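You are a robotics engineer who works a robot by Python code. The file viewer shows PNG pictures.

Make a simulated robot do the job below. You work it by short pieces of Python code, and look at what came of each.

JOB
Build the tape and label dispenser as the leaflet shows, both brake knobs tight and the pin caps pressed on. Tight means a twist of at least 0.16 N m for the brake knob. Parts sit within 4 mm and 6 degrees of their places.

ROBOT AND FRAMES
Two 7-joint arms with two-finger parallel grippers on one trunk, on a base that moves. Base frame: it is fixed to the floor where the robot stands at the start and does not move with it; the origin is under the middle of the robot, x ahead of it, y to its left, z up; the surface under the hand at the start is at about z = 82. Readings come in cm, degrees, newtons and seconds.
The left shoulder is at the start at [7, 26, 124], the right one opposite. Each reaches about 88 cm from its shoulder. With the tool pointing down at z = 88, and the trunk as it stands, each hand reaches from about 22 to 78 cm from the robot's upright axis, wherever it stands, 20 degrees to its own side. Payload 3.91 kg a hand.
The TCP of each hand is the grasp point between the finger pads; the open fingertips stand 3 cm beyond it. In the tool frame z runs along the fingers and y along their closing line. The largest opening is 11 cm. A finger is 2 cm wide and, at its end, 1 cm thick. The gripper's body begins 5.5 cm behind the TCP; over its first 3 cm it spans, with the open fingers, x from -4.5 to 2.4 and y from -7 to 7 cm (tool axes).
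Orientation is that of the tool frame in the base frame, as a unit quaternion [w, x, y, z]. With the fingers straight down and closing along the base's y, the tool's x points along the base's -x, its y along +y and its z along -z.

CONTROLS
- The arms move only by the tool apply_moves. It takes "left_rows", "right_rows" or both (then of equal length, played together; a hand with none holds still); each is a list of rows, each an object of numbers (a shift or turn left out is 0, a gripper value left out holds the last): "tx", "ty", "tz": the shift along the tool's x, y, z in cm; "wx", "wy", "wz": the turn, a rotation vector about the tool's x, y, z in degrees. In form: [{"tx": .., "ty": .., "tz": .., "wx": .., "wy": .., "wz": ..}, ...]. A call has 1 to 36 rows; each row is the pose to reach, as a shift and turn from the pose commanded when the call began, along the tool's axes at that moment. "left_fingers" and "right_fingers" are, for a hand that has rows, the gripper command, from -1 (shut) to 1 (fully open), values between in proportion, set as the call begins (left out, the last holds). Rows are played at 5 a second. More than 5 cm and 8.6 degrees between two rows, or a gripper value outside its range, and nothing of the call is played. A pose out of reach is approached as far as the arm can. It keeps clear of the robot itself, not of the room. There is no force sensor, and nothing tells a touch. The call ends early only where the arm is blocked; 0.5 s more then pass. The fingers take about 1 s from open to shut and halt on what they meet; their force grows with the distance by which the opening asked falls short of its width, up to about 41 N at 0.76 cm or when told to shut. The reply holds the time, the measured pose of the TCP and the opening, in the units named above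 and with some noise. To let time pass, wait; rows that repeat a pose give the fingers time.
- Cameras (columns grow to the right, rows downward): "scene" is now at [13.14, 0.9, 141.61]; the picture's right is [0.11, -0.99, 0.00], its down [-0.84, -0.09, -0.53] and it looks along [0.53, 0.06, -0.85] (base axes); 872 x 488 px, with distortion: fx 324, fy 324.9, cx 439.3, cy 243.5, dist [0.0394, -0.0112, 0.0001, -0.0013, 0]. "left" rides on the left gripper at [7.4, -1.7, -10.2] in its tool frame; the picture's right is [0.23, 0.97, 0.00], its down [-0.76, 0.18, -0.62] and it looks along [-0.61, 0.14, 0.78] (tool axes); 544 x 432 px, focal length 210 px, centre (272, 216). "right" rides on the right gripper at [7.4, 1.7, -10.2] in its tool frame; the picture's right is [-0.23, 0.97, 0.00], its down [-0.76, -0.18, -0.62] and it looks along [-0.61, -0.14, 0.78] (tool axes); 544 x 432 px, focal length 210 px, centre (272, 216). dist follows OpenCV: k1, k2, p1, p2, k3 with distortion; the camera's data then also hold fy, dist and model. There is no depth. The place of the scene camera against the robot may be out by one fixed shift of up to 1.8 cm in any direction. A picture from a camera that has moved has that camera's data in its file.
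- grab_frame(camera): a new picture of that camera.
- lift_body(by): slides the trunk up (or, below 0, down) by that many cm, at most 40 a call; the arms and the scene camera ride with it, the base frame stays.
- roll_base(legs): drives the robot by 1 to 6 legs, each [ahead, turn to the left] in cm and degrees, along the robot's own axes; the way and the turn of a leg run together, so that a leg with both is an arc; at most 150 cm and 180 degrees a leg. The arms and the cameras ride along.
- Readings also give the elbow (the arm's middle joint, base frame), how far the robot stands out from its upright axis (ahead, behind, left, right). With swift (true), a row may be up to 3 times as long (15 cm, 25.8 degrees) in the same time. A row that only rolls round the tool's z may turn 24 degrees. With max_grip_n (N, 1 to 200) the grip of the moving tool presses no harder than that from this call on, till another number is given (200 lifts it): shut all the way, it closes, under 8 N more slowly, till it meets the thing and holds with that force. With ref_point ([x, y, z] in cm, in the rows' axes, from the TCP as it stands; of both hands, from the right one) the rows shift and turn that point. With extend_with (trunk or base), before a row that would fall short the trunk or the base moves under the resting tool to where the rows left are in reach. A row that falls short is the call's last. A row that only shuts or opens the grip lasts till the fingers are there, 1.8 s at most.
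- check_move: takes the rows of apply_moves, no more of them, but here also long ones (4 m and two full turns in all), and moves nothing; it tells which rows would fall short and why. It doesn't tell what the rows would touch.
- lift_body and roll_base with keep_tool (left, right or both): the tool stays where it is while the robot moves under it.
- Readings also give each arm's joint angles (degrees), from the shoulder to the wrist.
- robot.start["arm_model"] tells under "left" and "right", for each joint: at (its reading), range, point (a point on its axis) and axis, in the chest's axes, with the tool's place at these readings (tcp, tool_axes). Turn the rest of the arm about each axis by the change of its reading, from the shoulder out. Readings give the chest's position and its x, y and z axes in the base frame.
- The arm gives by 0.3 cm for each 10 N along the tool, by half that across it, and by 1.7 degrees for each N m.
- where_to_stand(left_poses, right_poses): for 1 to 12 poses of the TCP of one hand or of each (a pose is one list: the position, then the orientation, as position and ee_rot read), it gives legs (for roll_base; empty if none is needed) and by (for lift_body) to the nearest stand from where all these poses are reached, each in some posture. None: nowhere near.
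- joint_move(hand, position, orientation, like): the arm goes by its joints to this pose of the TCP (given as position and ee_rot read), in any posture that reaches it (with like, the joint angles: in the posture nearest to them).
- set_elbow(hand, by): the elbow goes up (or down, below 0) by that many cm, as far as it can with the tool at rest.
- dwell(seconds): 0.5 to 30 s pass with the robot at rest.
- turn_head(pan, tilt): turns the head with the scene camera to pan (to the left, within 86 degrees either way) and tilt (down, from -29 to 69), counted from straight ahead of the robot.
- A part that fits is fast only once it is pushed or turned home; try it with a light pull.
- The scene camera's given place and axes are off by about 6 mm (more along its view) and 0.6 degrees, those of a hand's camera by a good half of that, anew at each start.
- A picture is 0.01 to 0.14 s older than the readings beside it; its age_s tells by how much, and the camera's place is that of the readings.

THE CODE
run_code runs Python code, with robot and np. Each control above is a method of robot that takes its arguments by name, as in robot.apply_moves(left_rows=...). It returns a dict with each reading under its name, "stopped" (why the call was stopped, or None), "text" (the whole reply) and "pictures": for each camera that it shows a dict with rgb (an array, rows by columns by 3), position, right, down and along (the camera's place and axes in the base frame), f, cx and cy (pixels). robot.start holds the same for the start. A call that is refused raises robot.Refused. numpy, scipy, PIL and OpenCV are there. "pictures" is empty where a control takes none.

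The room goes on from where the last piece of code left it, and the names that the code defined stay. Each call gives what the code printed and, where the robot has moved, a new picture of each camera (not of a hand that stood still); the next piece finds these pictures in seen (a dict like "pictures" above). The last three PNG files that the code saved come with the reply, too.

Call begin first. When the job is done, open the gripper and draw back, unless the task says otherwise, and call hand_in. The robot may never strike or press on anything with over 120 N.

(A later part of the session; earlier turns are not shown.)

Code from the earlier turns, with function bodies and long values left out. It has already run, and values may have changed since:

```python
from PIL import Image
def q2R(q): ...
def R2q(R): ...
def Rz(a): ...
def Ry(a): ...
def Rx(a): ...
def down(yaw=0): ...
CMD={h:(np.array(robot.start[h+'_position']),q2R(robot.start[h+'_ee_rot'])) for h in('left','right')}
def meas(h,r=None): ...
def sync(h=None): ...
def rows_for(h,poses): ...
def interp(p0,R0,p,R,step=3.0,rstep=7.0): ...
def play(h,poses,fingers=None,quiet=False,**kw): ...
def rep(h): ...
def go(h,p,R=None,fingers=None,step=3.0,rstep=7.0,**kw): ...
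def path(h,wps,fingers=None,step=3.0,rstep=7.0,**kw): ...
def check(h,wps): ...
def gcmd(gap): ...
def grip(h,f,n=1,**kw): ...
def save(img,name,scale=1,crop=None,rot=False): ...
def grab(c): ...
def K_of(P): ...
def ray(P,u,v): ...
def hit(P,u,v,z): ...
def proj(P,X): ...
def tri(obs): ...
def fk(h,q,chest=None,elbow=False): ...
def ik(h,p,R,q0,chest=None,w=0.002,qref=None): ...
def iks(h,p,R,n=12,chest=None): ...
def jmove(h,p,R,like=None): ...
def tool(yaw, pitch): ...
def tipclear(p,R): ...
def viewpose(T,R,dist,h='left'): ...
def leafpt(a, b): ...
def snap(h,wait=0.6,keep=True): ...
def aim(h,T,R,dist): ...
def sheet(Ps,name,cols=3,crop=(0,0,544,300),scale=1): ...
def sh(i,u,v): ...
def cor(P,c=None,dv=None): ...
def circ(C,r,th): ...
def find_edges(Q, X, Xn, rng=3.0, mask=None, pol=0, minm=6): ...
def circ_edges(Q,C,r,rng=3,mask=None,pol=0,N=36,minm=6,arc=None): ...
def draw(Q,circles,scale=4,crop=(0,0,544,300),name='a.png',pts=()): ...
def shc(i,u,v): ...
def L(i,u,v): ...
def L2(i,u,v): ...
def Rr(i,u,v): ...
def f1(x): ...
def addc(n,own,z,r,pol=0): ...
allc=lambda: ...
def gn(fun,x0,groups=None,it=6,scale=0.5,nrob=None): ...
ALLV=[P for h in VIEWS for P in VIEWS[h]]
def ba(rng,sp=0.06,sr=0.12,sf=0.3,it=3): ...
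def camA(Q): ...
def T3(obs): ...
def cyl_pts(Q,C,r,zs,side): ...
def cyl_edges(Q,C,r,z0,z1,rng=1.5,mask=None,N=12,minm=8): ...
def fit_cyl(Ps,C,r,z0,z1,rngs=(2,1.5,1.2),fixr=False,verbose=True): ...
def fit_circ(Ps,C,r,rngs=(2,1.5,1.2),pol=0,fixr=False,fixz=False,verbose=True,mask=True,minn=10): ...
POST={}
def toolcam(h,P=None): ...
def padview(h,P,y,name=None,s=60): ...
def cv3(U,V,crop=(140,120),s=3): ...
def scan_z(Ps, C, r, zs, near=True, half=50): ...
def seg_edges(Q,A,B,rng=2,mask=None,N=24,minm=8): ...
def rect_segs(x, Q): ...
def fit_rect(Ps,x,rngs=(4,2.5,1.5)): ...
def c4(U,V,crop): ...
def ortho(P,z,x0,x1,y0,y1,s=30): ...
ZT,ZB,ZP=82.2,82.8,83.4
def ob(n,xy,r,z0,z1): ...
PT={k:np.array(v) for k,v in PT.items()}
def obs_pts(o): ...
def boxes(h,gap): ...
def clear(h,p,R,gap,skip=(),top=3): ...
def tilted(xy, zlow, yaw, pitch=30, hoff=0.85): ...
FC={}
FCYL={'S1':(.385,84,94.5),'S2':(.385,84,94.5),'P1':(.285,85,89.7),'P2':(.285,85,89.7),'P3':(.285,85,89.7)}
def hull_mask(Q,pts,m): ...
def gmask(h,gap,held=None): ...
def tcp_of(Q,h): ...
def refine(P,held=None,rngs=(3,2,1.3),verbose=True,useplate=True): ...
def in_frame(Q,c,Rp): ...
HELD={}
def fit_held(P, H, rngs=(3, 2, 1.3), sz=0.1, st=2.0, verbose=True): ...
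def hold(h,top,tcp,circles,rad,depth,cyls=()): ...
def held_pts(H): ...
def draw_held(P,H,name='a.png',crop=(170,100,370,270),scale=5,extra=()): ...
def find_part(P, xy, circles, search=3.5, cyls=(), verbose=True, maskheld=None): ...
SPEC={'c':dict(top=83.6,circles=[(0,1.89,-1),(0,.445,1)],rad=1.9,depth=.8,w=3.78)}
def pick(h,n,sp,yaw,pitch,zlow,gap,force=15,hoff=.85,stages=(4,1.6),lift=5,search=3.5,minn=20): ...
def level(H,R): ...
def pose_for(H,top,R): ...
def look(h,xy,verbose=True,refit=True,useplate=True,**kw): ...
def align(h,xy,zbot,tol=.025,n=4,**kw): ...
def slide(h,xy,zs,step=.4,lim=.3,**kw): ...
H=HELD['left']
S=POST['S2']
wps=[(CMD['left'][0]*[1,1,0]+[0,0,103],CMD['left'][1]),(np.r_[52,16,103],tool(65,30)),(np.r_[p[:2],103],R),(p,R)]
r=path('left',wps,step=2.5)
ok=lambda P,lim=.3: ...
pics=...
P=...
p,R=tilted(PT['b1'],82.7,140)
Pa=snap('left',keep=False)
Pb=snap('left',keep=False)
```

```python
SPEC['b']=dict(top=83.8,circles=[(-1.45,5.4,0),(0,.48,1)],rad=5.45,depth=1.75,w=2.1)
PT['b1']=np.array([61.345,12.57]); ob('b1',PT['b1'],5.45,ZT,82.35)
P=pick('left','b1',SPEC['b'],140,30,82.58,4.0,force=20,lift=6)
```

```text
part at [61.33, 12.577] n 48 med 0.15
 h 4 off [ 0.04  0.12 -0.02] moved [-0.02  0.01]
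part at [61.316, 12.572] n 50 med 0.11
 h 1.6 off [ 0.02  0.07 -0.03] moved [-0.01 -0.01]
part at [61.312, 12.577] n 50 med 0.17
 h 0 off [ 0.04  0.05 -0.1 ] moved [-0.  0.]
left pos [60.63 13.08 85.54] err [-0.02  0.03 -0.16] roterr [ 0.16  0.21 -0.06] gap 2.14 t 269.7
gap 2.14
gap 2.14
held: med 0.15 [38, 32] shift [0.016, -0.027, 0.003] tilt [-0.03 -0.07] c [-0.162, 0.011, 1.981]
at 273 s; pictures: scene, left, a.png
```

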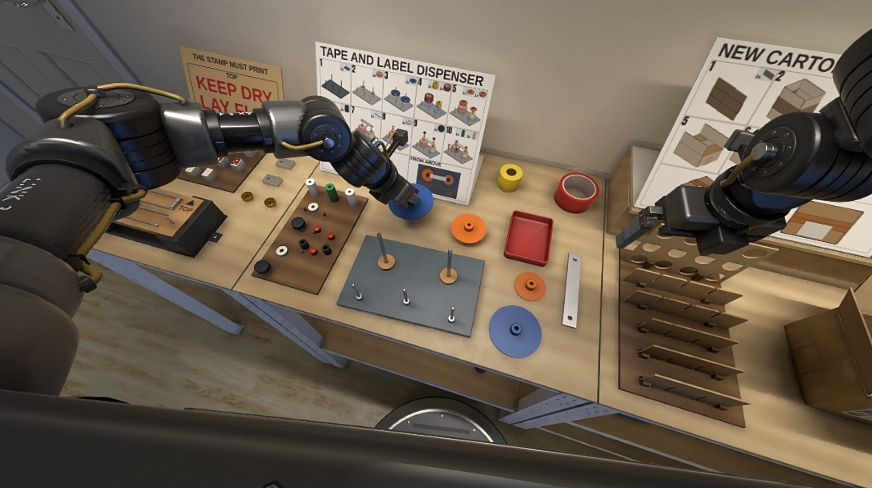

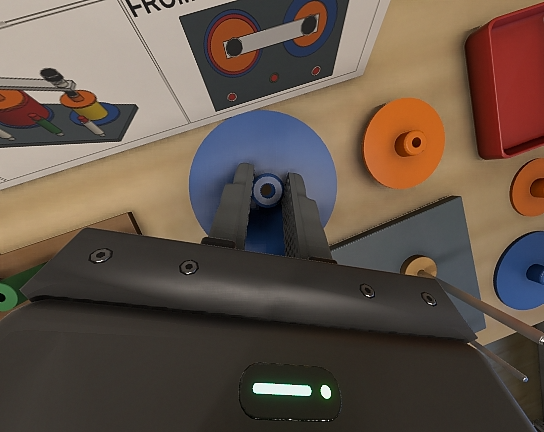

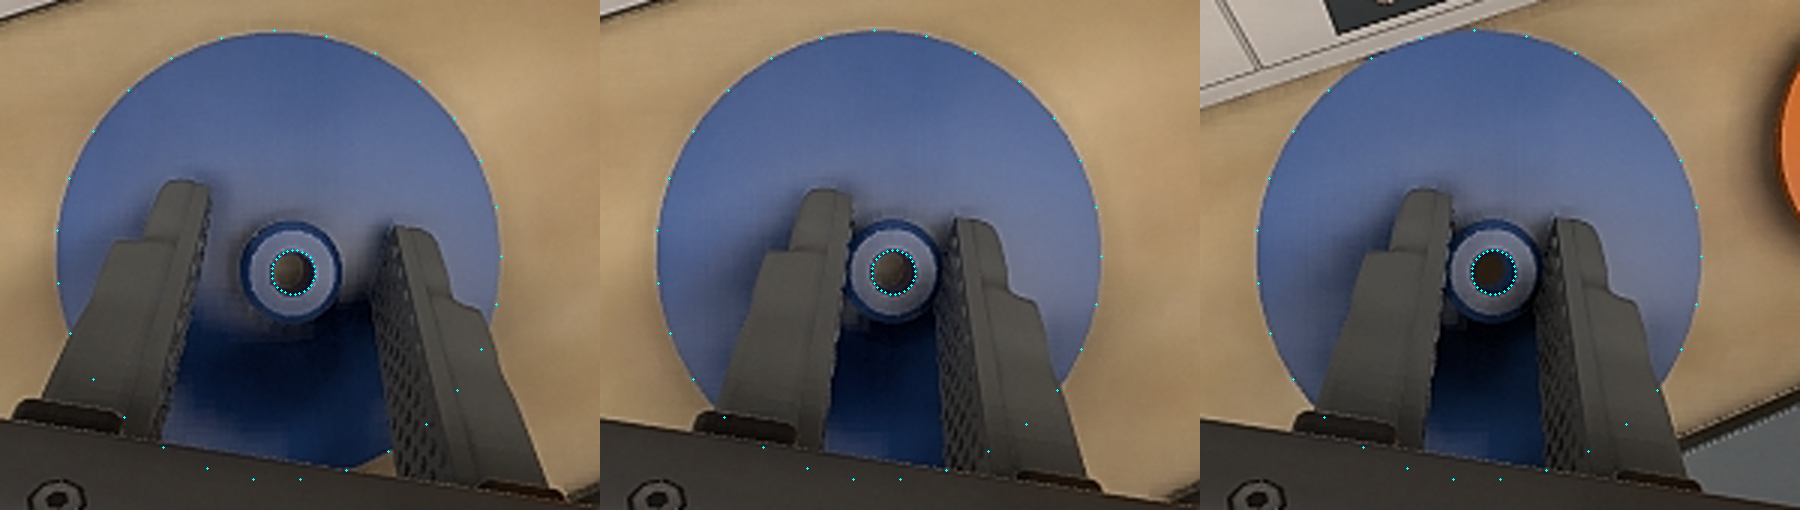

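```python
def align(h,xy,zbot,tol=.045,n=5,gain=.6,**kw):
    for i in range(n):
        P=look(h,xy,**kw); e=np.r_[xy[:2],zbot]-P['bot']
        if np.linalg.norm(e[:2])<tol and abs(e[2])<.15: break
        if i<n-1: go(h,CMD[h][0]+e*np.where(np.abs(e)>.15,1,gain),step=.6,quiet=True)
    return P
def carry(h,S,R,ztop,via=(),zs=103,above=1.2):
    H=HELD[h]; p,R=pose_for(H,[S[0],S[1],ztop+above+H['depth']],R)
    zs=max(zs,p[2]+1.5)
    wps=[(np.r_[CMD[h][0][:2],zs],CMD[h][1])]+[(np.r_[v[0][:2],zs],v[1]) for v in via]+[(np.r_[p[:2],zs],R),(p,R)]
    r=path(h,wps,step=2.5); print(r[h+'_joint angles'])
    if r['stopped'] or np.linalg.norm(meas(h)[0]-p)>.6: raise RuntimeError('not there')
def hover(h,S,ztop,above=1.2,**kw):
    Pa=align(h,S,ztop+above,n=2,tol=.08,**kw)
    go(h,CMD[h][0]+[0,0,-(above-.35)],step=.45,quiet=True); P=align(h,S,ztop+.35,**kw)
    Image.fromarray(np.hstack([draw_held(PP,PP['H'],None,crop=(215,130,335,250),scale=6,extra=[(np.r_[S[:2],ztop],.385 if ztop>93 else .285)]) for PP in(Pa,P)])).save('a.png')
    return P
S=POST['S1']
carry('left',S,tool(70,30),95.4,via=[((54,15),tool(105,30))],zs=104)
P=hover('left',S,95.4)
```

```text
left pos [ 47.06  17.16 100.  ] err [ 0.01  0.12 -0.15] roterr [-0.06 -0.1  -0.05] gap 2.14 t 277.0
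[88.0, 40.7, -100.5, 106.4, -57.6, 16.0, -132.6]
  bottom z 96.48 xy err [-0.002, 0.123] tilt [-0.06  0.3 ] slip [-0.01 -0.    0.  ] tcp-cmd [-0.    0.13 -0.12] gap 2.14
  bottom z 96.55 xy err [0.05, 0.008] tilt [-0.    0.16] slip [-0. -0.  0.] tcp-cmd [ 0.05  0.09 -0.12] gap 2.14
  bottom z 95.75 xy err [0.049, -0.018] tilt [0.14 0.03] slip [ 0.01  0.01 -0.  ] tcp-cmd [ 0.04  0.07 -0.07] gap 2.14
  bottom z 95.76 xy err [0.051, -0.016] tilt [ 0.17 -0.01] slip [ 0.01  0.01 -0.  ] tcp-cmd [ 0.07  0.06 -0.06] gap 2.14
  bottom z 95.74 xy err [-0.018, -0.032] tilt [ 0.04 -0.06] slip [ 0.01 -0.    0.  ] tcp-cmd [ 0.04  0.03 -0.07] gap 2.14
at 282 s; pictures: scene, left, a.png
```

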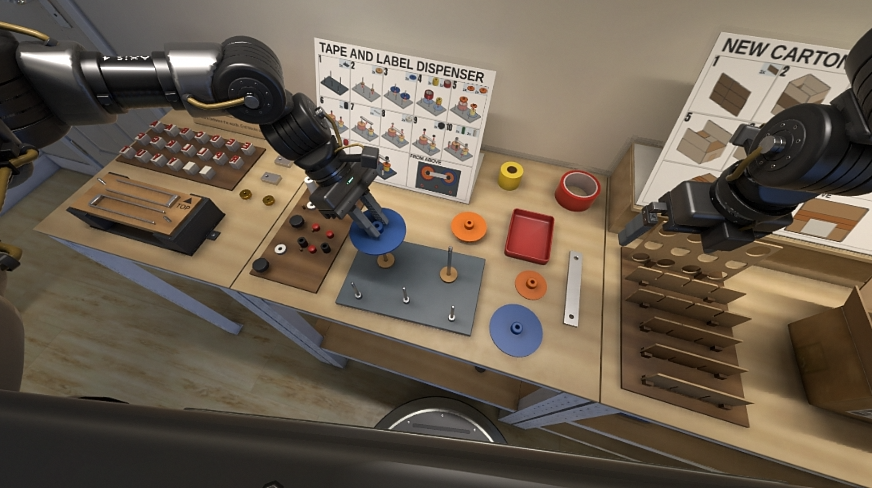

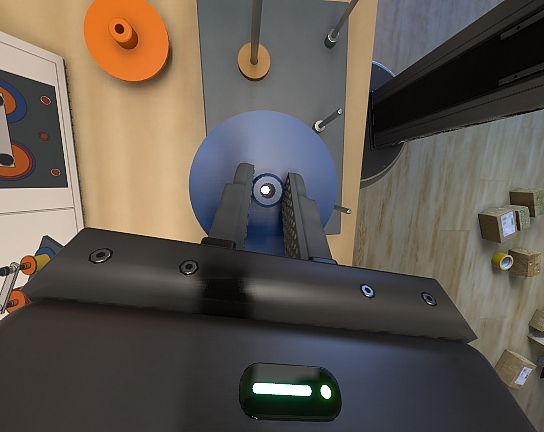

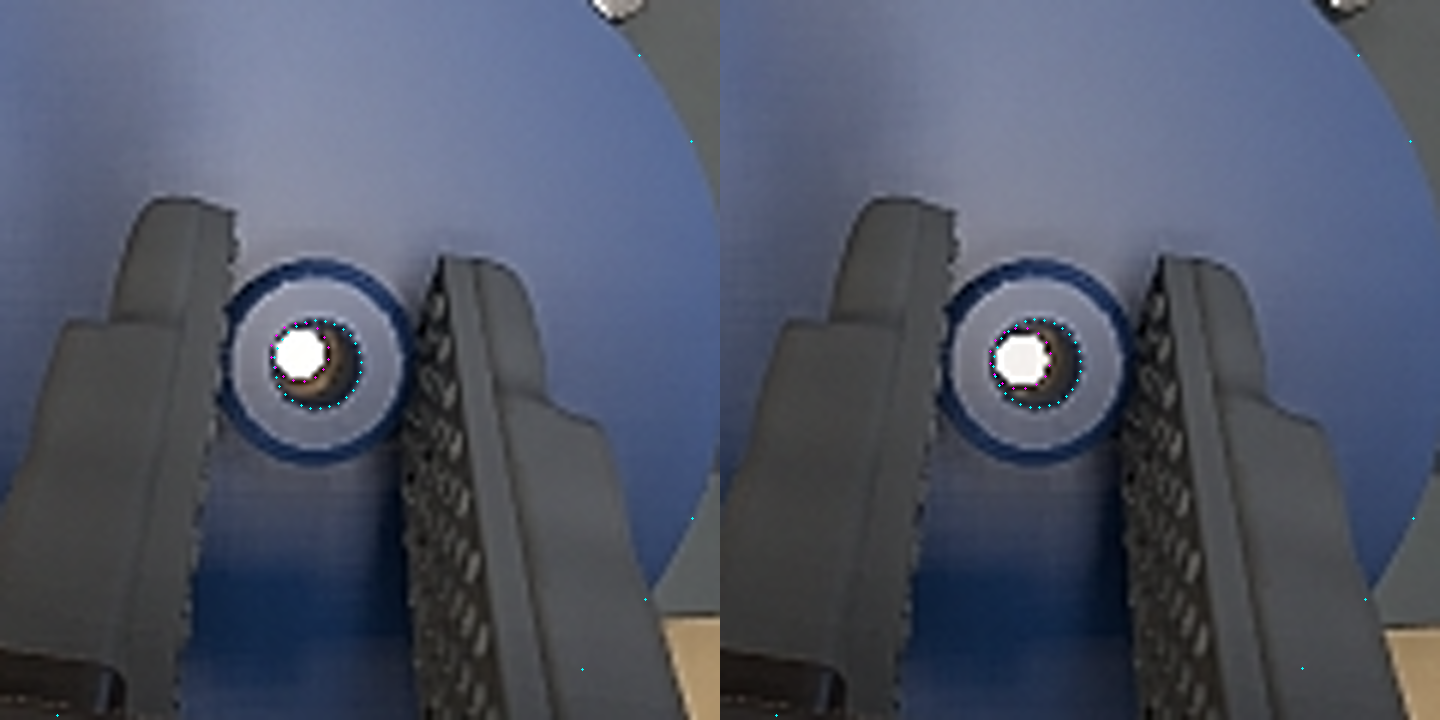

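```python
def finish(h,S,P,zs1,zs2,opengap,rise,step2=.4,**kw):
    pics=slide(h,S,zs1,P=P,step=.25,**kw)
    if ok(pics[-1]) and zs2: pics+=slide(h,S,zs2,P=pics[-1],step=step2,**kw)
    done=False
    if ok(pics[-1]) and pics[-1]['bot'][2]<(zs1+zs2)[-1]+.3:
        grip(h,gcmd(opengap),n=3); HELD.pop(h)
        go(h,CMD[h][0]+[0,0,rise],step=1.5)
        P=snap(h,keep=False); refine(P); pics.append(P); done=True
    sheet(pics[-3:],'a.png',cols=3,crop=(170,100,370,270),scale=3)
    return done,pics[-1]
done,P=finish('left',S,P,[95.0,94.3,93.3],[91,88,85.5,84.7,84.25],3.6,15)
if done:
    ob('b1',S,5.45,84.1,84.4); ob('b1h',S,1.1,84.1,85.9); FCYL['S1']=(.385,86.5,94.5)
    fit_circ([P],(*S[:2],84.4),5.4,fixr=True,mask=gmask('left',P['gap']))
```

```text
bottom z 94.99 xy err [0.056, 0.053] tilt [ 0.2  -0.08] slip [ 0.01  0.01 -0.  ] tcp-cmd [ 0.1   0.09 -0.05] gap 2.14
  bottom z 94.28 xy err [-0.019, 0.045] tilt [ 0.23 -0.  ] slip [ 0.01  0.01 -0.  ] tcp-cmd [ 0.06  0.12 -0.05] gap 2.14
  bottom z 93.31 xy err [-0.013, -0.011] tilt [ 0.26 -0.21] slip [0.02 0.01 0.01] tcp-cmd [ 0.06  0.09 -0.03] gap 2.14
  bottom z 90.98 xy err [0.02, 0.03] tilt [ 0.67 -0.31] slip [ 0.03  0.03 -0.01] tcp-cmd [ 0.07  0.13 -0.02] gap 2.14
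  bottom z 87.87 xy err [-0.035, -0.045] tilt [ 0.61 -0.27] slip [ 0.03  0.02 -0.01] tcp-cmd [ 0.03  0.09 -0.13] gap 2.14
  bottom z 85.56 xy err [0.009, -0.054] tilt [ 0.46 -0.28] slip [0.03 0.03 0.  ] tcp-cmd [ 0.04  0.04 -0.  ] gap 2.14
  bottom z 84.63 xy err [0.034, 0.03] tilt [ 0.41 -0.25] slip [ 0.03  0.02 -0.  ] tcp-cmd [ 0.07  0.09 -0.07] gap 2.14
  bottom z 84.25 xy err [0.032, 0.036] tilt [ 0.44 -0.31] slip [0.03 0.02 0.  ] tcp-cmd [ 0.09  0.11 -0.03] gap 2.14
left pos [46.92 17.04 87.76] err [-0.05  0.07 -0.07] roterr [-0.13 -0.05 -0.22] gap 3.66 t 298.0
left pos [ 46.92  16.95 102.9 ] err [-0.05 -0.02  0.07] roterr [-0.06 -0.1  -0.05] gap 3.66 t 300.4
refine med 0.12 {'oL': 32, 'S2': 32, 'P2': 32, 'P3': 32, 'pl0': 21, 'pl1': 15, 'pl2': 24, 'pl3': 27} tcp-cmd [0.1, 0.054, -0.051] rot [-0.   -0.04 -0.13] dv [ 0.05 -0.11 -0.    0.03  0.04 -0.04]
[46.752, 16.296, 84.524, 5.4] views 1 n 23 med 0.09
at 301 s; pictures: scene, left, a.png
```

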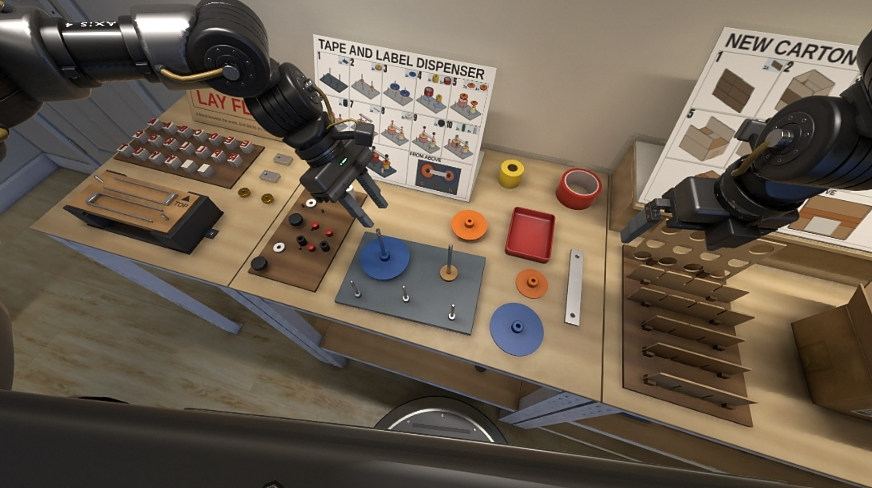

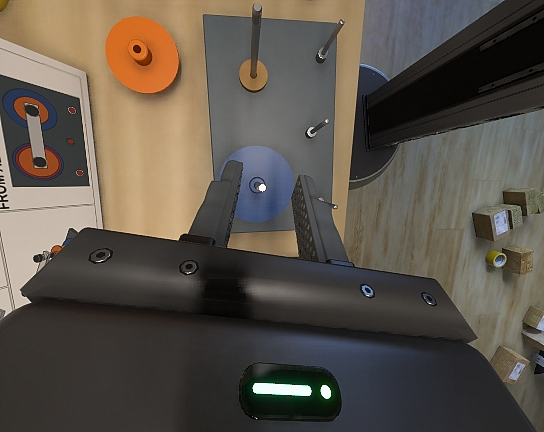

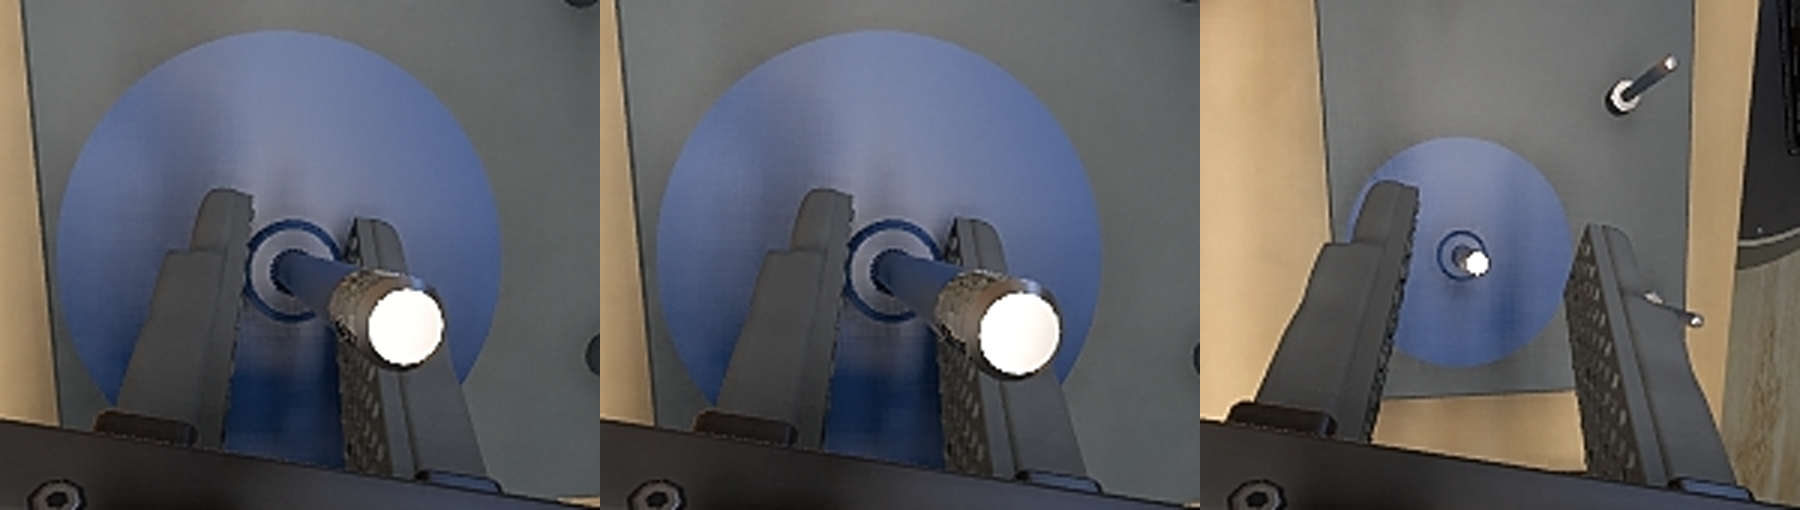

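```python
go('left',[48,38,106],tool(130,15),fingers=1)
p,R=tilted(PT['b2'],82.58,275); ob('b2',PT['b2'],5.45,ZT,82.35)
check('right',[(p+[0,-3,18],tool(230,20)),(p+[0,0,10],R),(p,R)])
r=path('right',[(p+[0,-3,18],tool(230,20)),(p+[0,0,8],R)],step=2.5); print(r['right_joint angles'],r['right_elbow'],r['chest position'])
P=pick('right','b2',SPEC['b'],275,30,82.58,4.0,force=20,lift=6)
```

```text
left pos [ 47.95  37.96 106.04] err [-0.05 -0.04  0.04] roterr [ 0.14 -0.02  0.04] gap 10.94 t 303.3
right hand would fall short: row 1, 2 (row 1: joint 3, 4 at its end (1 is at the shoulder); short by 9.7 cm and 30.0 degrees; another posture of the arm reaches the last pose; with extend_with the robot looks for a place from which the rows are in reach)
right pos [ 39.28 -24.67 106.75] err [  4.48 -11.    13.07] roterr [-14.09  10.44 -74.56] gap 10.98 t 305.1
[132.1, 29.7, -146.3, 143.8, -39.0, -13.3, -14.6] [33.96, -43.45, 149.72] [0.03, -0.11, 129.16]
part at [34.759, -12.855] n 64 med 0.18
 h 4 off [  3.55 -11.32  13.37] moved [ 0.03 -0.03]
unsure, stop
at 307 s; pictures: scene, right, left, a.png
```

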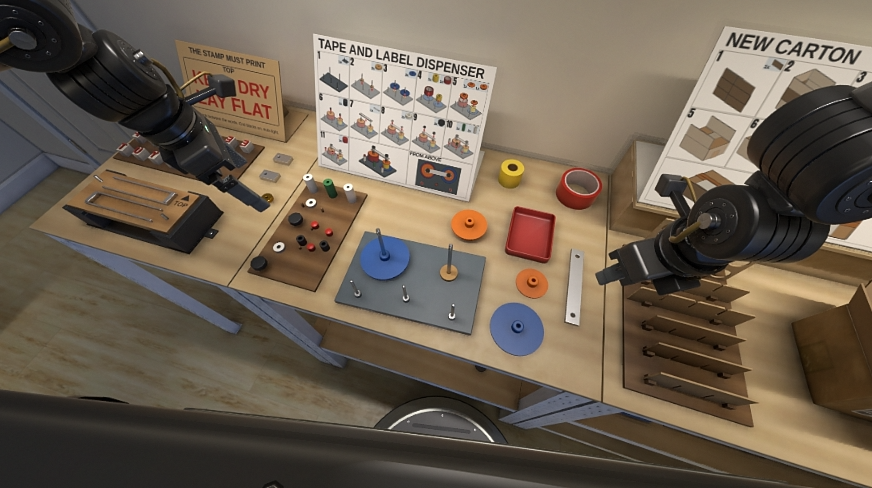

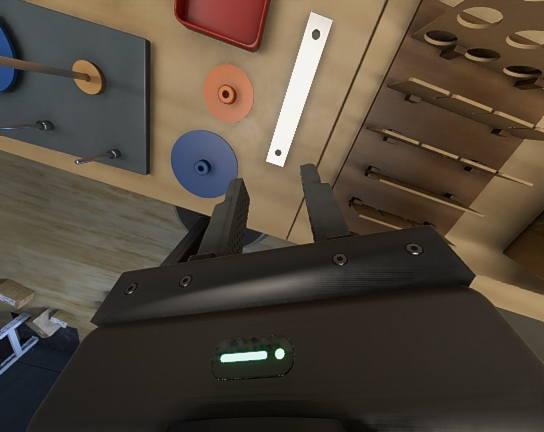

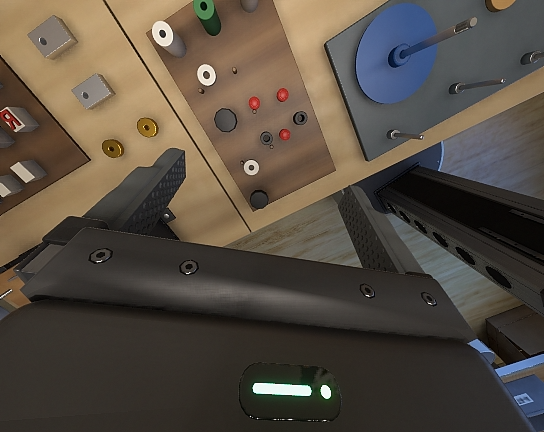

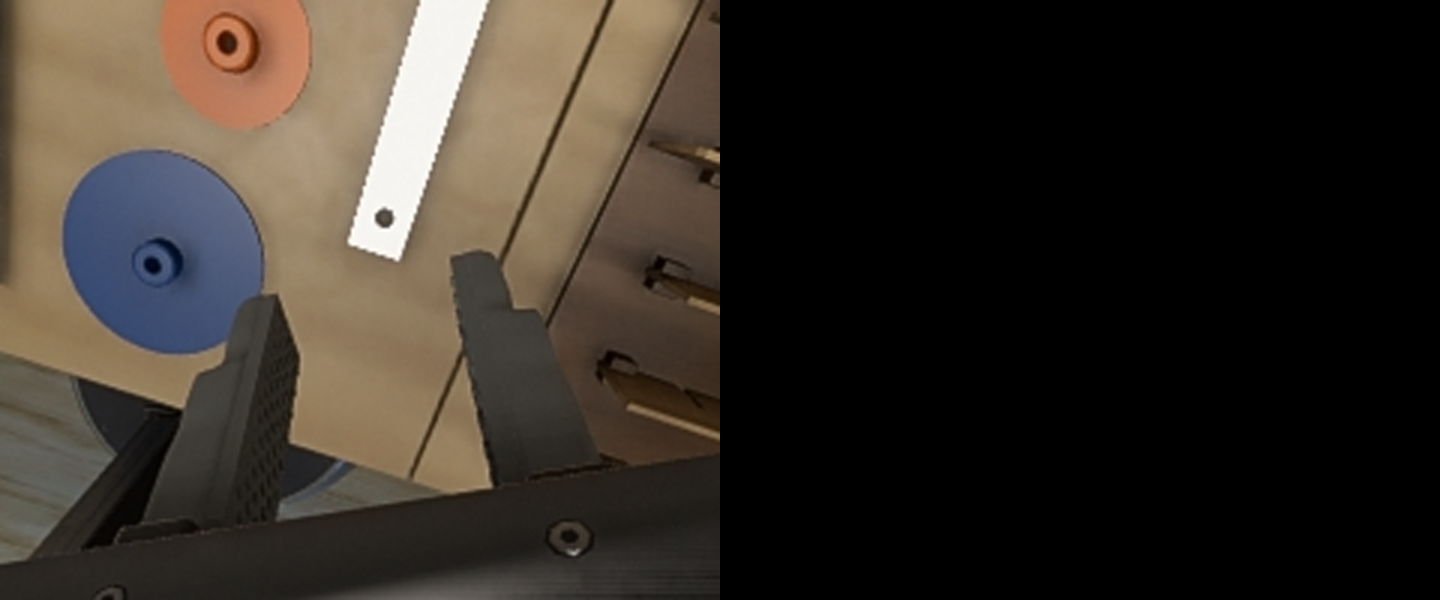

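```python
_play=play
def play(h,poses,fingers=None,quiet=False,**kw):
    r=_play(h,poses,fingers,quiet,**kw)
    if 'out of reach' in r['text'] or r['stopped']:
        print([l for l in r['text'].split('\n') if 'reach' in l or 'block' in l or 'stop' in l]); sync(h); raise RuntimeError('short or stopped')
    return r
sync('right')
p,R=tilted(PT['b2'],82.58,275)
for pp,RR in((np.array([46,-18,104.]),tool(240,20)),(np.array([42,-15,96.]),R),(p+[0,0,8],R),(p,R),(p+[5,5,18],R)):
    q,e=ik('right',pp,RR,[80,20,-100,100,-50,-10,-100]); print(q.round(0),round(e,2))
```

```text
[ 101.   40. -107.  127.  -59.   -7.  -66.] 0.0
[  79.   44.  -97.  120.  -53.   -3. -113.] 0.0
[  72.   44.  -97.  131.  -53.  -15. -108.] 0.0
[  57.   43.  -93.  121.  -50.  -19. -124.] 0.0
[ 92.  35. -99. 129. -53.  -2. -93.] 0.0
at 307 s; pictures: none, as the robot has not moved
```

```python
q,e=ik('right',np.array([46,-18,106.]),tool(240,20),[101,40,-107,127,-59,-7,-66])
jmove('right',[46,-18,106],tool(240,20),q)
r=robot.check_move(right_rows=rows_for('right',[(np.array([42,-15,96.]),R),(p+[0,0,6],R),(p,R)])); print(r['text'])
if 'every row' in r['text']:
    path('right',[(np.array([42,-15,96.]),R),(p+[0,0,6],R)],step=2.5)
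    P=pick('right','b2',SPEC['b'],275,30,82.58,4.0,force=20,lift=6)
```

```text
right pos [ 45.94 -17.98 105.96] err [-0.06  0.02 -0.04] roterr [ 0.05 -0.07  0.1 ] gap 4.0 t 308.5
[103.6, 40.8, -105.4, 127.7, -60.7, -4.7, -64.2]
every row is in reach
right pos [ 34.79 -13.57  91.8 ] err [-0.01  0.1   0.12] roterr [-0.21 -0.23 -0.11] gap 4.0 t 311.0
part at [34.753, -12.816] n 49 med 0.09
 h 4 off [0.12 0.02 0.01] moved [0.03 0.01]
part at [34.734, -12.803] n 50 med 0.13
 h 1.6 off [ 0.06  0.01 -0.03] moved [-0.02  0.01]
part at [34.755, -12.814] n 51 med 0.11
 h 0 off [ 0.11 -0.04 -0.01] moved [ 0.02 -0.01]
right pos [ 34.87 -13.76  85.65] err [ 0.12 -0.1  -0.05] roterr [-0.23 -0.05 -0.15] gap 2.11 t 317.2
gap 2.11
gap 2.11
held: med 0.11 [40, 32] shift [-0.025, -0.004, 0.023] tilt [0.15 0.27] c [-0.167, -0.026, 2.067]
at 320 s; pictures: scene, right, a.png
```

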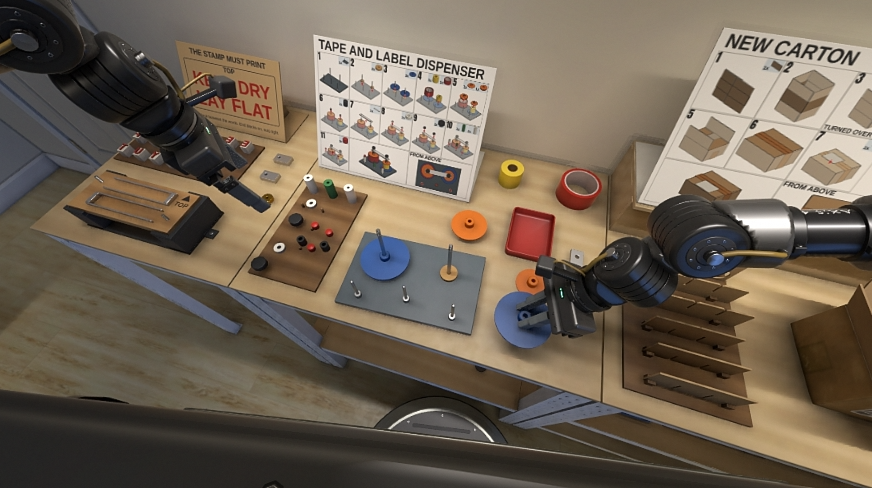

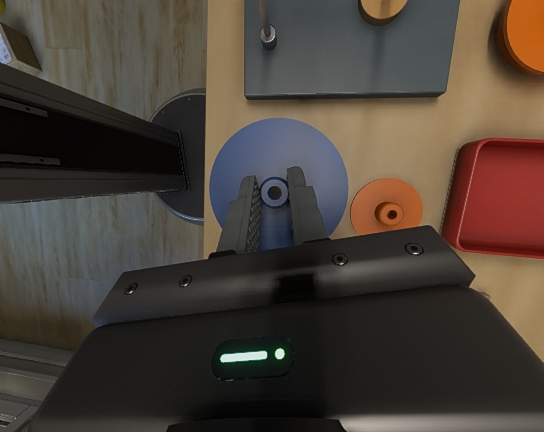

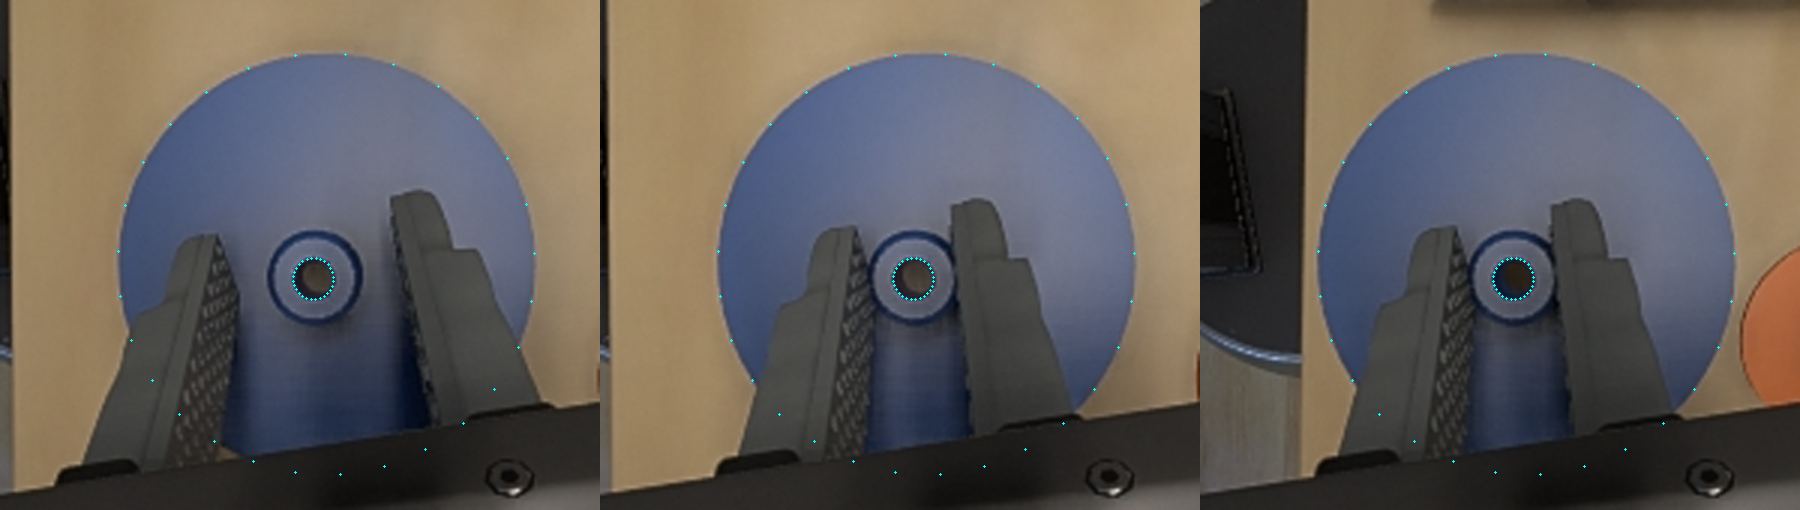

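```python
S=POST['S2']; FC['b1']=[(np.r_[46.752,16.29,84.45],5.4,0)]
go('right',[43,-11,98],step=2.5)
carry('right',S,tool(280,30),95.4,zs=103)
P=hover('right',S,95.4)
```

```text
right pos [ 42.87 -11.08  97.99] err [-0.13 -0.08 -0.01] roterr [-0.23 -0.21 -0.19] gap 2.11 t 321.9
right pos [ 45.03   1.27 100.11] err [ 0.06  0.14 -0.12] roterr [0.35 0.03 0.26] gap 2.11 t 324.4
[88.3, 17.8, -101.8, 106.9, -49.4, 1.0, -102.6]
  bottom z 96.41 xy err [0.138, -0.024] tilt [ 0.46 -0.28] slip [0.02 0.01 0.02] tcp-cmd [ 0.14 -0.05 -0.22] gap 2.11
  bottom z 96.71 xy err [0.02, -0.039] tilt [ 0.06 -0.36] slip [-0.01  0.    0.03] tcp-cmd [ 0.12 -0.07 -0.12] gap 2.11
  bottom z 95.81 xy err [0.076, -0.005] tilt [ 0.49 -0.27] slip [0.02 0.01 0.02] tcp-cmd [ 0.17 -0.05 -0.16] gap 2.11
  bottom z 95.81 xy err [0.091, -0.013] tilt [ 0.56 -0.27] slip [0.02 0.01 0.02] tcp-cmd [ 0.22 -0.06 -0.12] gap 2.11
  bottom z 95.82 xy err [-0.012, 0.008] tilt [ 0.12 -0.28] slip [-0.    0.    0.02] tcp-cmd [ 0.18 -0.04 -0.08] gap 2.11
at 330 s; pictures: scene, right, a.png
```

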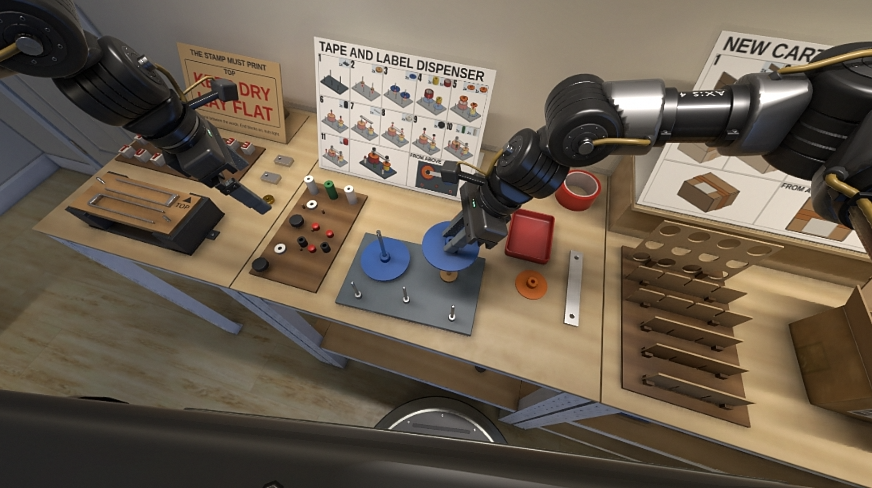

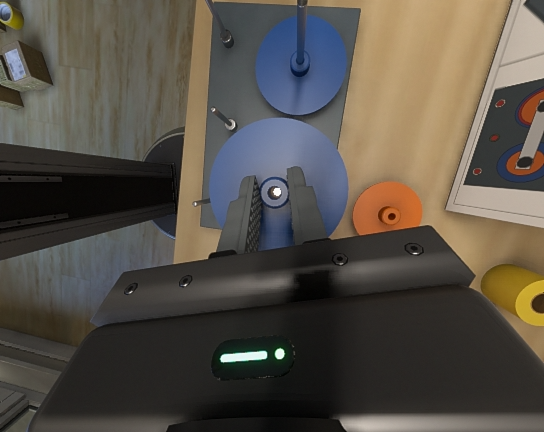

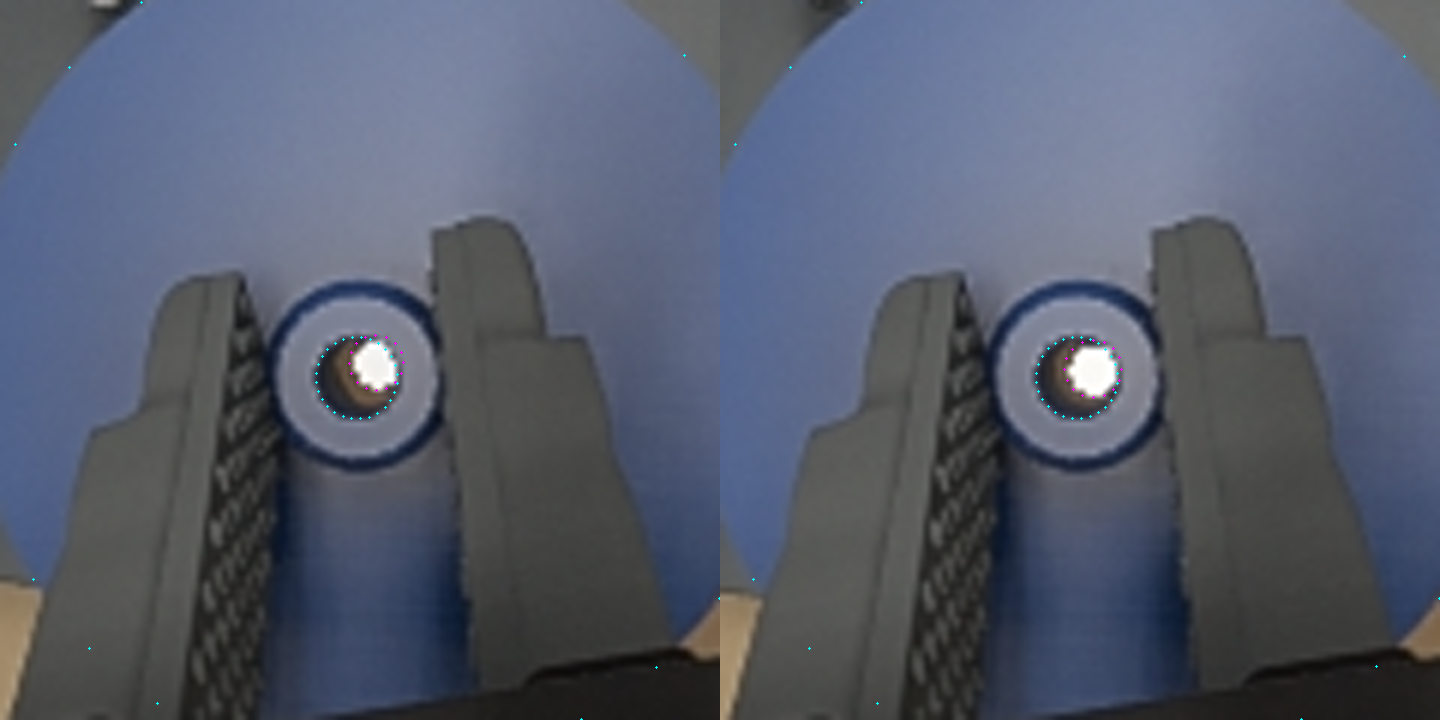

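```python
done,P=finish('right',S,P,[95.0,94.3,93.3],[91,88,85.5,84.7,84.25],3.6,15)
if done:
    ob('b2',S,5.45,84.1,84.45); ob('b2h',S,1.1,84.1,85.9); FCYL['S2']=(.385,86.5,94.5)
    x=fit_circ([P],(*S[:2],84.4),5.4,fixr=True,mask=gmask('right',P['gap'])); FC['b2']=[(np.r_[x[:2],84.45],5.4,0)]
```

```text
bottom z 94.94 xy err [-0.033, 0.002] tilt [ 0.16 -0.15] slip [0.   0.01 0.02] tcp-cmd [ 0.15 -0.04 -0.1 ] gap 2.11
  bottom z 94.27 xy err [-0.071, -0.019] tilt [ 0.3  -0.09] slip [0.01 0.01 0.02] tcp-cmd [ 0.09 -0.05 -0.08] gap 2.11
  bottom z 93.34 xy err [0.056, -0.002] tilt [ 0.02 -0.24] slip [-0.01  0.    0.02] tcp-cmd [ 0.17 -0.05 -0.01] gap 2.11
  bottom z 90.95 xy err [-0.014, -0.032] tilt [ 0.83 -0.14] slip [0.04 0.01 0.01] tcp-cmd [ 0.12 -0.09 -0.04] gap 2.11
  bottom z 88.01 xy err [-0.002, -0.045] tilt [ 0.56 -0.21] slip [0.03 0.01 0.01] tcp-cmd [ 0.13 -0.12 -0.01] gap 2.11
  bottom z 85.49 xy err [0.042, 0.058] tilt [ 0.39 -0.17] slip [0.02 0.01 0.03] tcp-cmd [ 0.17 -0.05 -0.03] gap 2.11
  bottom z 84.67 xy err [-0.029, 0.022] tilt [ 0.52 -0.16] slip [0.03 0.01 0.03] tcp-cmd [ 0.13 -0.05 -0.05] gap 2.11
  bottom z 84.24 xy err [-0.033, -0.013] tilt [ 0.46 -0.24] slip [0.03 0.01 0.02] tcp-cmd [ 0.1  -0.07 -0.03] gap 2.11
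right pos [44.86  1.12 87.82] err [ 0.03 -0.05 -0.05] roterr [ 0.28 -0.02  0.09] gap 3.61 t 346.1
right pos [ 44.88   1.23 102.85] err [ 0.05  0.06 -0.02] roterr [0.2  0.01 0.27] gap 3.61 t 348.4
refine med 0.15 {'oL': 20, 'b1': 31, 'S1': 32, 'P1': 22, 'P2': 31, 'P3': 20, 'pl0': 21, 'pl1': 27, 'pl2': 27, 'pl3': 14} tcp-cmd [0.144, -0.132, -0.047] rot [0.26 0.08 0.22] dv [ 0.04  0.03  0.06 -0.02  0.1  -0.08]
[44.731, 1.988, 84.47, 5.4] views 1 n 22 med 0.07
at 349 s; pictures: scene, right, a.png
```

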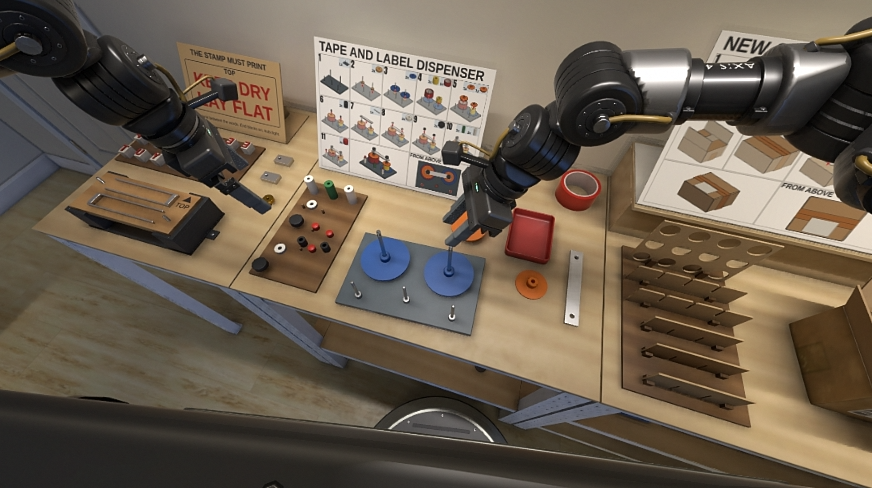

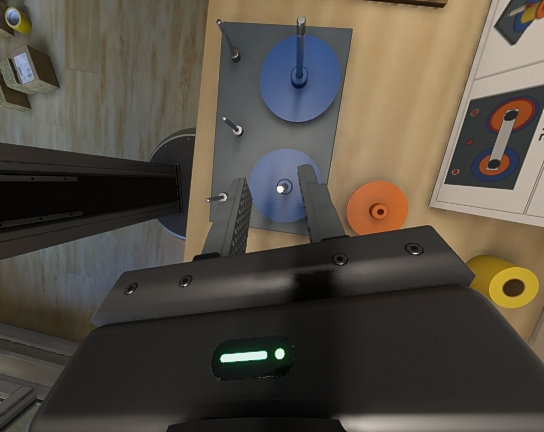

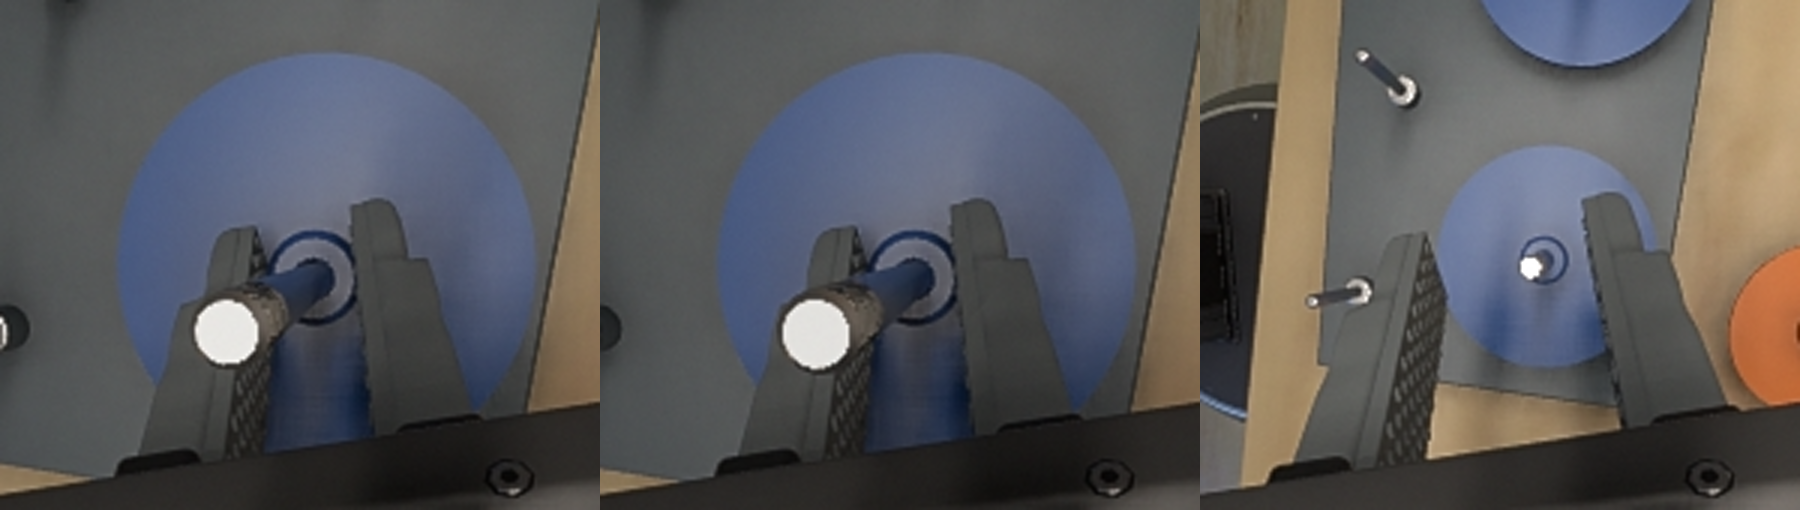

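```python
for i,s in enumerate(np.linspace(0,1,27)):
    X=np.array([67.5,-1.1,82])*(1-s)+np.array([81.75,-3.83,108.15])*s; ob('leaf%d'%i,X[:2]+[0.1,0.5],.6,X[2]-.6,X[2]+.6)
for yaw in(180,195,210,225):
    p,R=tilted(PT['Y'],83.7,yaw); q,e=ik('right',p,R,[80,20,-100,70,-50,-10,-20]); print('Y',yaw,q.round(0),round(e,2),clear('right',p,R,7.6,skip=['Y']))
for yaw in(165,180,195):
    p,R=tilted(PT['Rd'],83.7,yaw); q,e=ik('right',p,R,[80,20,-100,70,-50,-10,-20]); print('Rd',yaw,q.round(0),round(e,2),clear('right',p,R,11,skip=['Rd']))
for yaw in(200,220,240,260,280,300,320):
  for pitch in (15,30):
    o=[]
    for z in(97,86.2):
        p,R=tilted(POST['S1'],z,yaw,pitch); q,e=ik('right',p,R,[80,0,-100,70,-60,-10,-60]); o+=[q.round(0),round(e,2)]
    print('S1',yaw,pitch,*o,clear('right',p,R,11,top=2))
```

```text
Y 180 [ 62.   5. -63.  41. -43. -43. -89.] 0.0 [(2.28, 'leaf11', 'body'), (2.37, 'leaf10', 'body'), (2.37, 'leaf12', 'body')]
Y 195 [ 66.   8. -75.  41. -45. -27. -92.] 0.0 [(3.29, 'leaf10', 'body'), (3.42, 'leaf9', 'body'), (3.43, 'leaf11', 'body')]
Y 210 [ 69.   9. -86.  38. -44. -10. -99.] 0.0 [(3.32, 'Rd', 'body'), (4.89, 'leaf9', 'body'), (4.95, 'leaf10', 'body')]
Y 225 [  73.    6. -103.   30.  -39.   12. -104.] 0.0 [(3.28, 'Rd', 'body'), (5.32, 'leaf20', 'cam'), (5.35, 'leaf19', 'cam')]
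Rd 165 [ 56.  24. -56.  58. -50. -49. -77.] 0.0 [(7.2, 'Y', 'finger'), (16.76, 'oL', 'body'), (18.64, 'leaf6', 'body')]
Rd 180 [ 62.  28. -73.  60. -48. -32. -79.] 0.0 [(7.39, 'Y', 'finger'), (17.55, 'oL', 'body'), (17.89, 'oS', 'body2')]
Rd 195 [ 65.  31. -79.  58. -45. -19. -91.] 0.0 [(7.81, 'Y', 'tip'), (17.39, 'oS', 'body'), (18.94, 'oL', 'finger')]
S1 200 15 [  98.  -23. -109.   80.  -68.   -4.   -6.] 0.0 [  77.  -22. -105.   67.  -70.  -21.  -21.] 0.0 [(-0.22, 'S1', 'body'), (1.81, 'b1', 'tip')]
S1 200 30 [  96.  -22. -109.   90.  -70.  -24.    3.] 0.0 [ 69. -17. -99.  77. -72. -48. -22.] 0.0 [(1.14, 'S1', 'body'), (1.52, 'P1', 'body')]
S1 220 15 [  97.  -19. -108.   83.  -64.   -4.  -28.] 0.0 [  76.  -18. -104.   71.  -67.  -20.  -44.] 0.0 [(-0.22, 'S1', 'body'), (1.81, 'b1', 'tip')]
S1 220 30 [  92.  -13. -104.   95.  -63.  -27.  -25.] 0.0 [ 65.  -9. -92.  83. -62. -47. -54.] 0.0 [(1.14, 'S1', 'body'), (1.8, 'b1', 'tip')]
S1 240 15 [  95.  -15. -106.   83.  -62.   -2.  -51.] 0.0 [  76.  -15. -102.   71.  -63.  -16.  -66.] 0.0 [(-0.22, 'S1', 'body'), (1.81, 'b1', 'tip')]
S1 240 30 [  87.   -6. -100.   95.  -57.  -22.  -54.] 0.0 [ 65.  -4. -92.  84. -55. -35. -79.] 0.0 [(1.13, 'S1', 'body'), (1.8, 'b1', 'tip')]
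S1 260 15 [  95.  -14. -106.   80.  -60.    3.  -74.] 0.0 [  77.  -14. -103.   69.  -61.   -9.  -89.] 0.0 [(-0.22, 'S1', 'body'), (1.81, 'b1', 'tip')]
S1 260 30 [ 86.  -3. -98.  91. -53. -11. -80.] 0.0 [ 68.  -3. -94.  80. -51. -19. -99.] 0.0 [(1.14, 'S1', 'body'), (1.57, 'P2', 'body')]
S1 280 15 [  95.  -14. -107.   76.  -58.   11.  -97.] 0.0 [  79.  -16. -106.   64.  -60.    1. -110.] 0.0 [(-0.22, 'S1', 'body'), (1.81, 'b1', 'tip')]
S1 280 30 [  87.   -4. -100.   83.  -51.    5. -102.] 0.0 [  73.   -5. -100.   72.  -50.   -1. -117.] 0.0 [(1.14, 'S1', 'body'), (1.8, 'b1', 'tip')]
S1 300 15 [  96.  -17. -111.   70.  -57.   21. -118.] 0.0 [  81.  -19. -113.   57.  -58.   13. -129.] 0.0 [(-0.22, 'S1', 'body'), (1.81, 'b1', 'tip')]
S1 300 30 [  91.   -8. -106.   73.  -49.   23. -122.] 0.0 [  78.  -12. -110.   60.  -48.   20. -133.] 0.0 [(1.13, 'S1', 'body'), (1.8, 'b1', 'tip')]
S1 320 15 [  99.  -22. -118.   63.  -54.   33. -137.] 0.0 [  79.  -23. -109.   46.  -66.   16. -158.] 0.43 [(-0.22, 'S1', 'body'), (1.81, 'b1', 'tip')]
S1 320 30 [  96.  -17. -120.   61.  -43.   44. -138.] 0.0 [  83.  -22. -129.   48.  -38.   44. -143.] 0.0 [(1.14, 'S1', 'body'), (1.8, 'b1', 'tip')]
at 349 s; pictures: none, as the robot has not moved
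```

```python
p,R=tilted(PT['Rd'],83.7,185)
path('right',[(np.array([52,-8,103.]),tool(240,30)),(np.array([62,-20,101.]),tool(200,30)),(p+[0,0,9],R)],fingers=1,step=2.5)
Pa=snap('right',keep=False); refine(Pa)
p,R=tilted(PT['Y'],83.7,205)
path('right',[(p+[0,0,9],R)],step=2.5)
Pb=snap('right',keep=False); refine(Pb)
for PP in(Pa,Pb): m=gmask('right',PP['gap'])
xy,_,_=find_part(Pa,PT['Rd'],[(86.8,3.85,0)],search=1.5)
Image.fromarray(np.hstack([draw(cor(Pa),[((*xy,86.8),3.85),((*xy,86.8),4.9)],4,(180,80,380,270),None),draw(cor(Pb),[((*PT['Y'],86.8),2.9),((*PT['Y'],86.8),1.28)],4,(180,80,380,270),None)])).save('a.png')
```

```text
right pos [ 71.34 -28.84  95.76] err [-0.01 -0.07 -0.04] roterr [0.04 0.32 0.12] gap 11.0 t 353.4
refine med 0.10 {'Y': 64, 'pl0': 10} tcp-cmd [0.015, -0.038, -0.005] rot [0.05 0.06 0.24] dv [ 0.12 -0.    0.    0.09 -0.02  0.07]
right pos [ 74.13 -11.99  95.85] err [-0.01 -0.01  0.05] roterr [0.07 0.21 0.03] gap 11.0 t 355.8
refine med 0.13 {'Y': 64, 'b1': 14, 'S1': 13, 'P1': 10, 'pl1': 26} tcp-cmd [0.043, -0.03, 0.031] rot [ 0.11  0.14 -0.  ] dv [ 0.07 -0.07  0.05  0.04  0.13 -0.03]
part at [71.652, -28.558] n 48 med 0.61
at 356 s; pictures: scene, right, a.png
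```

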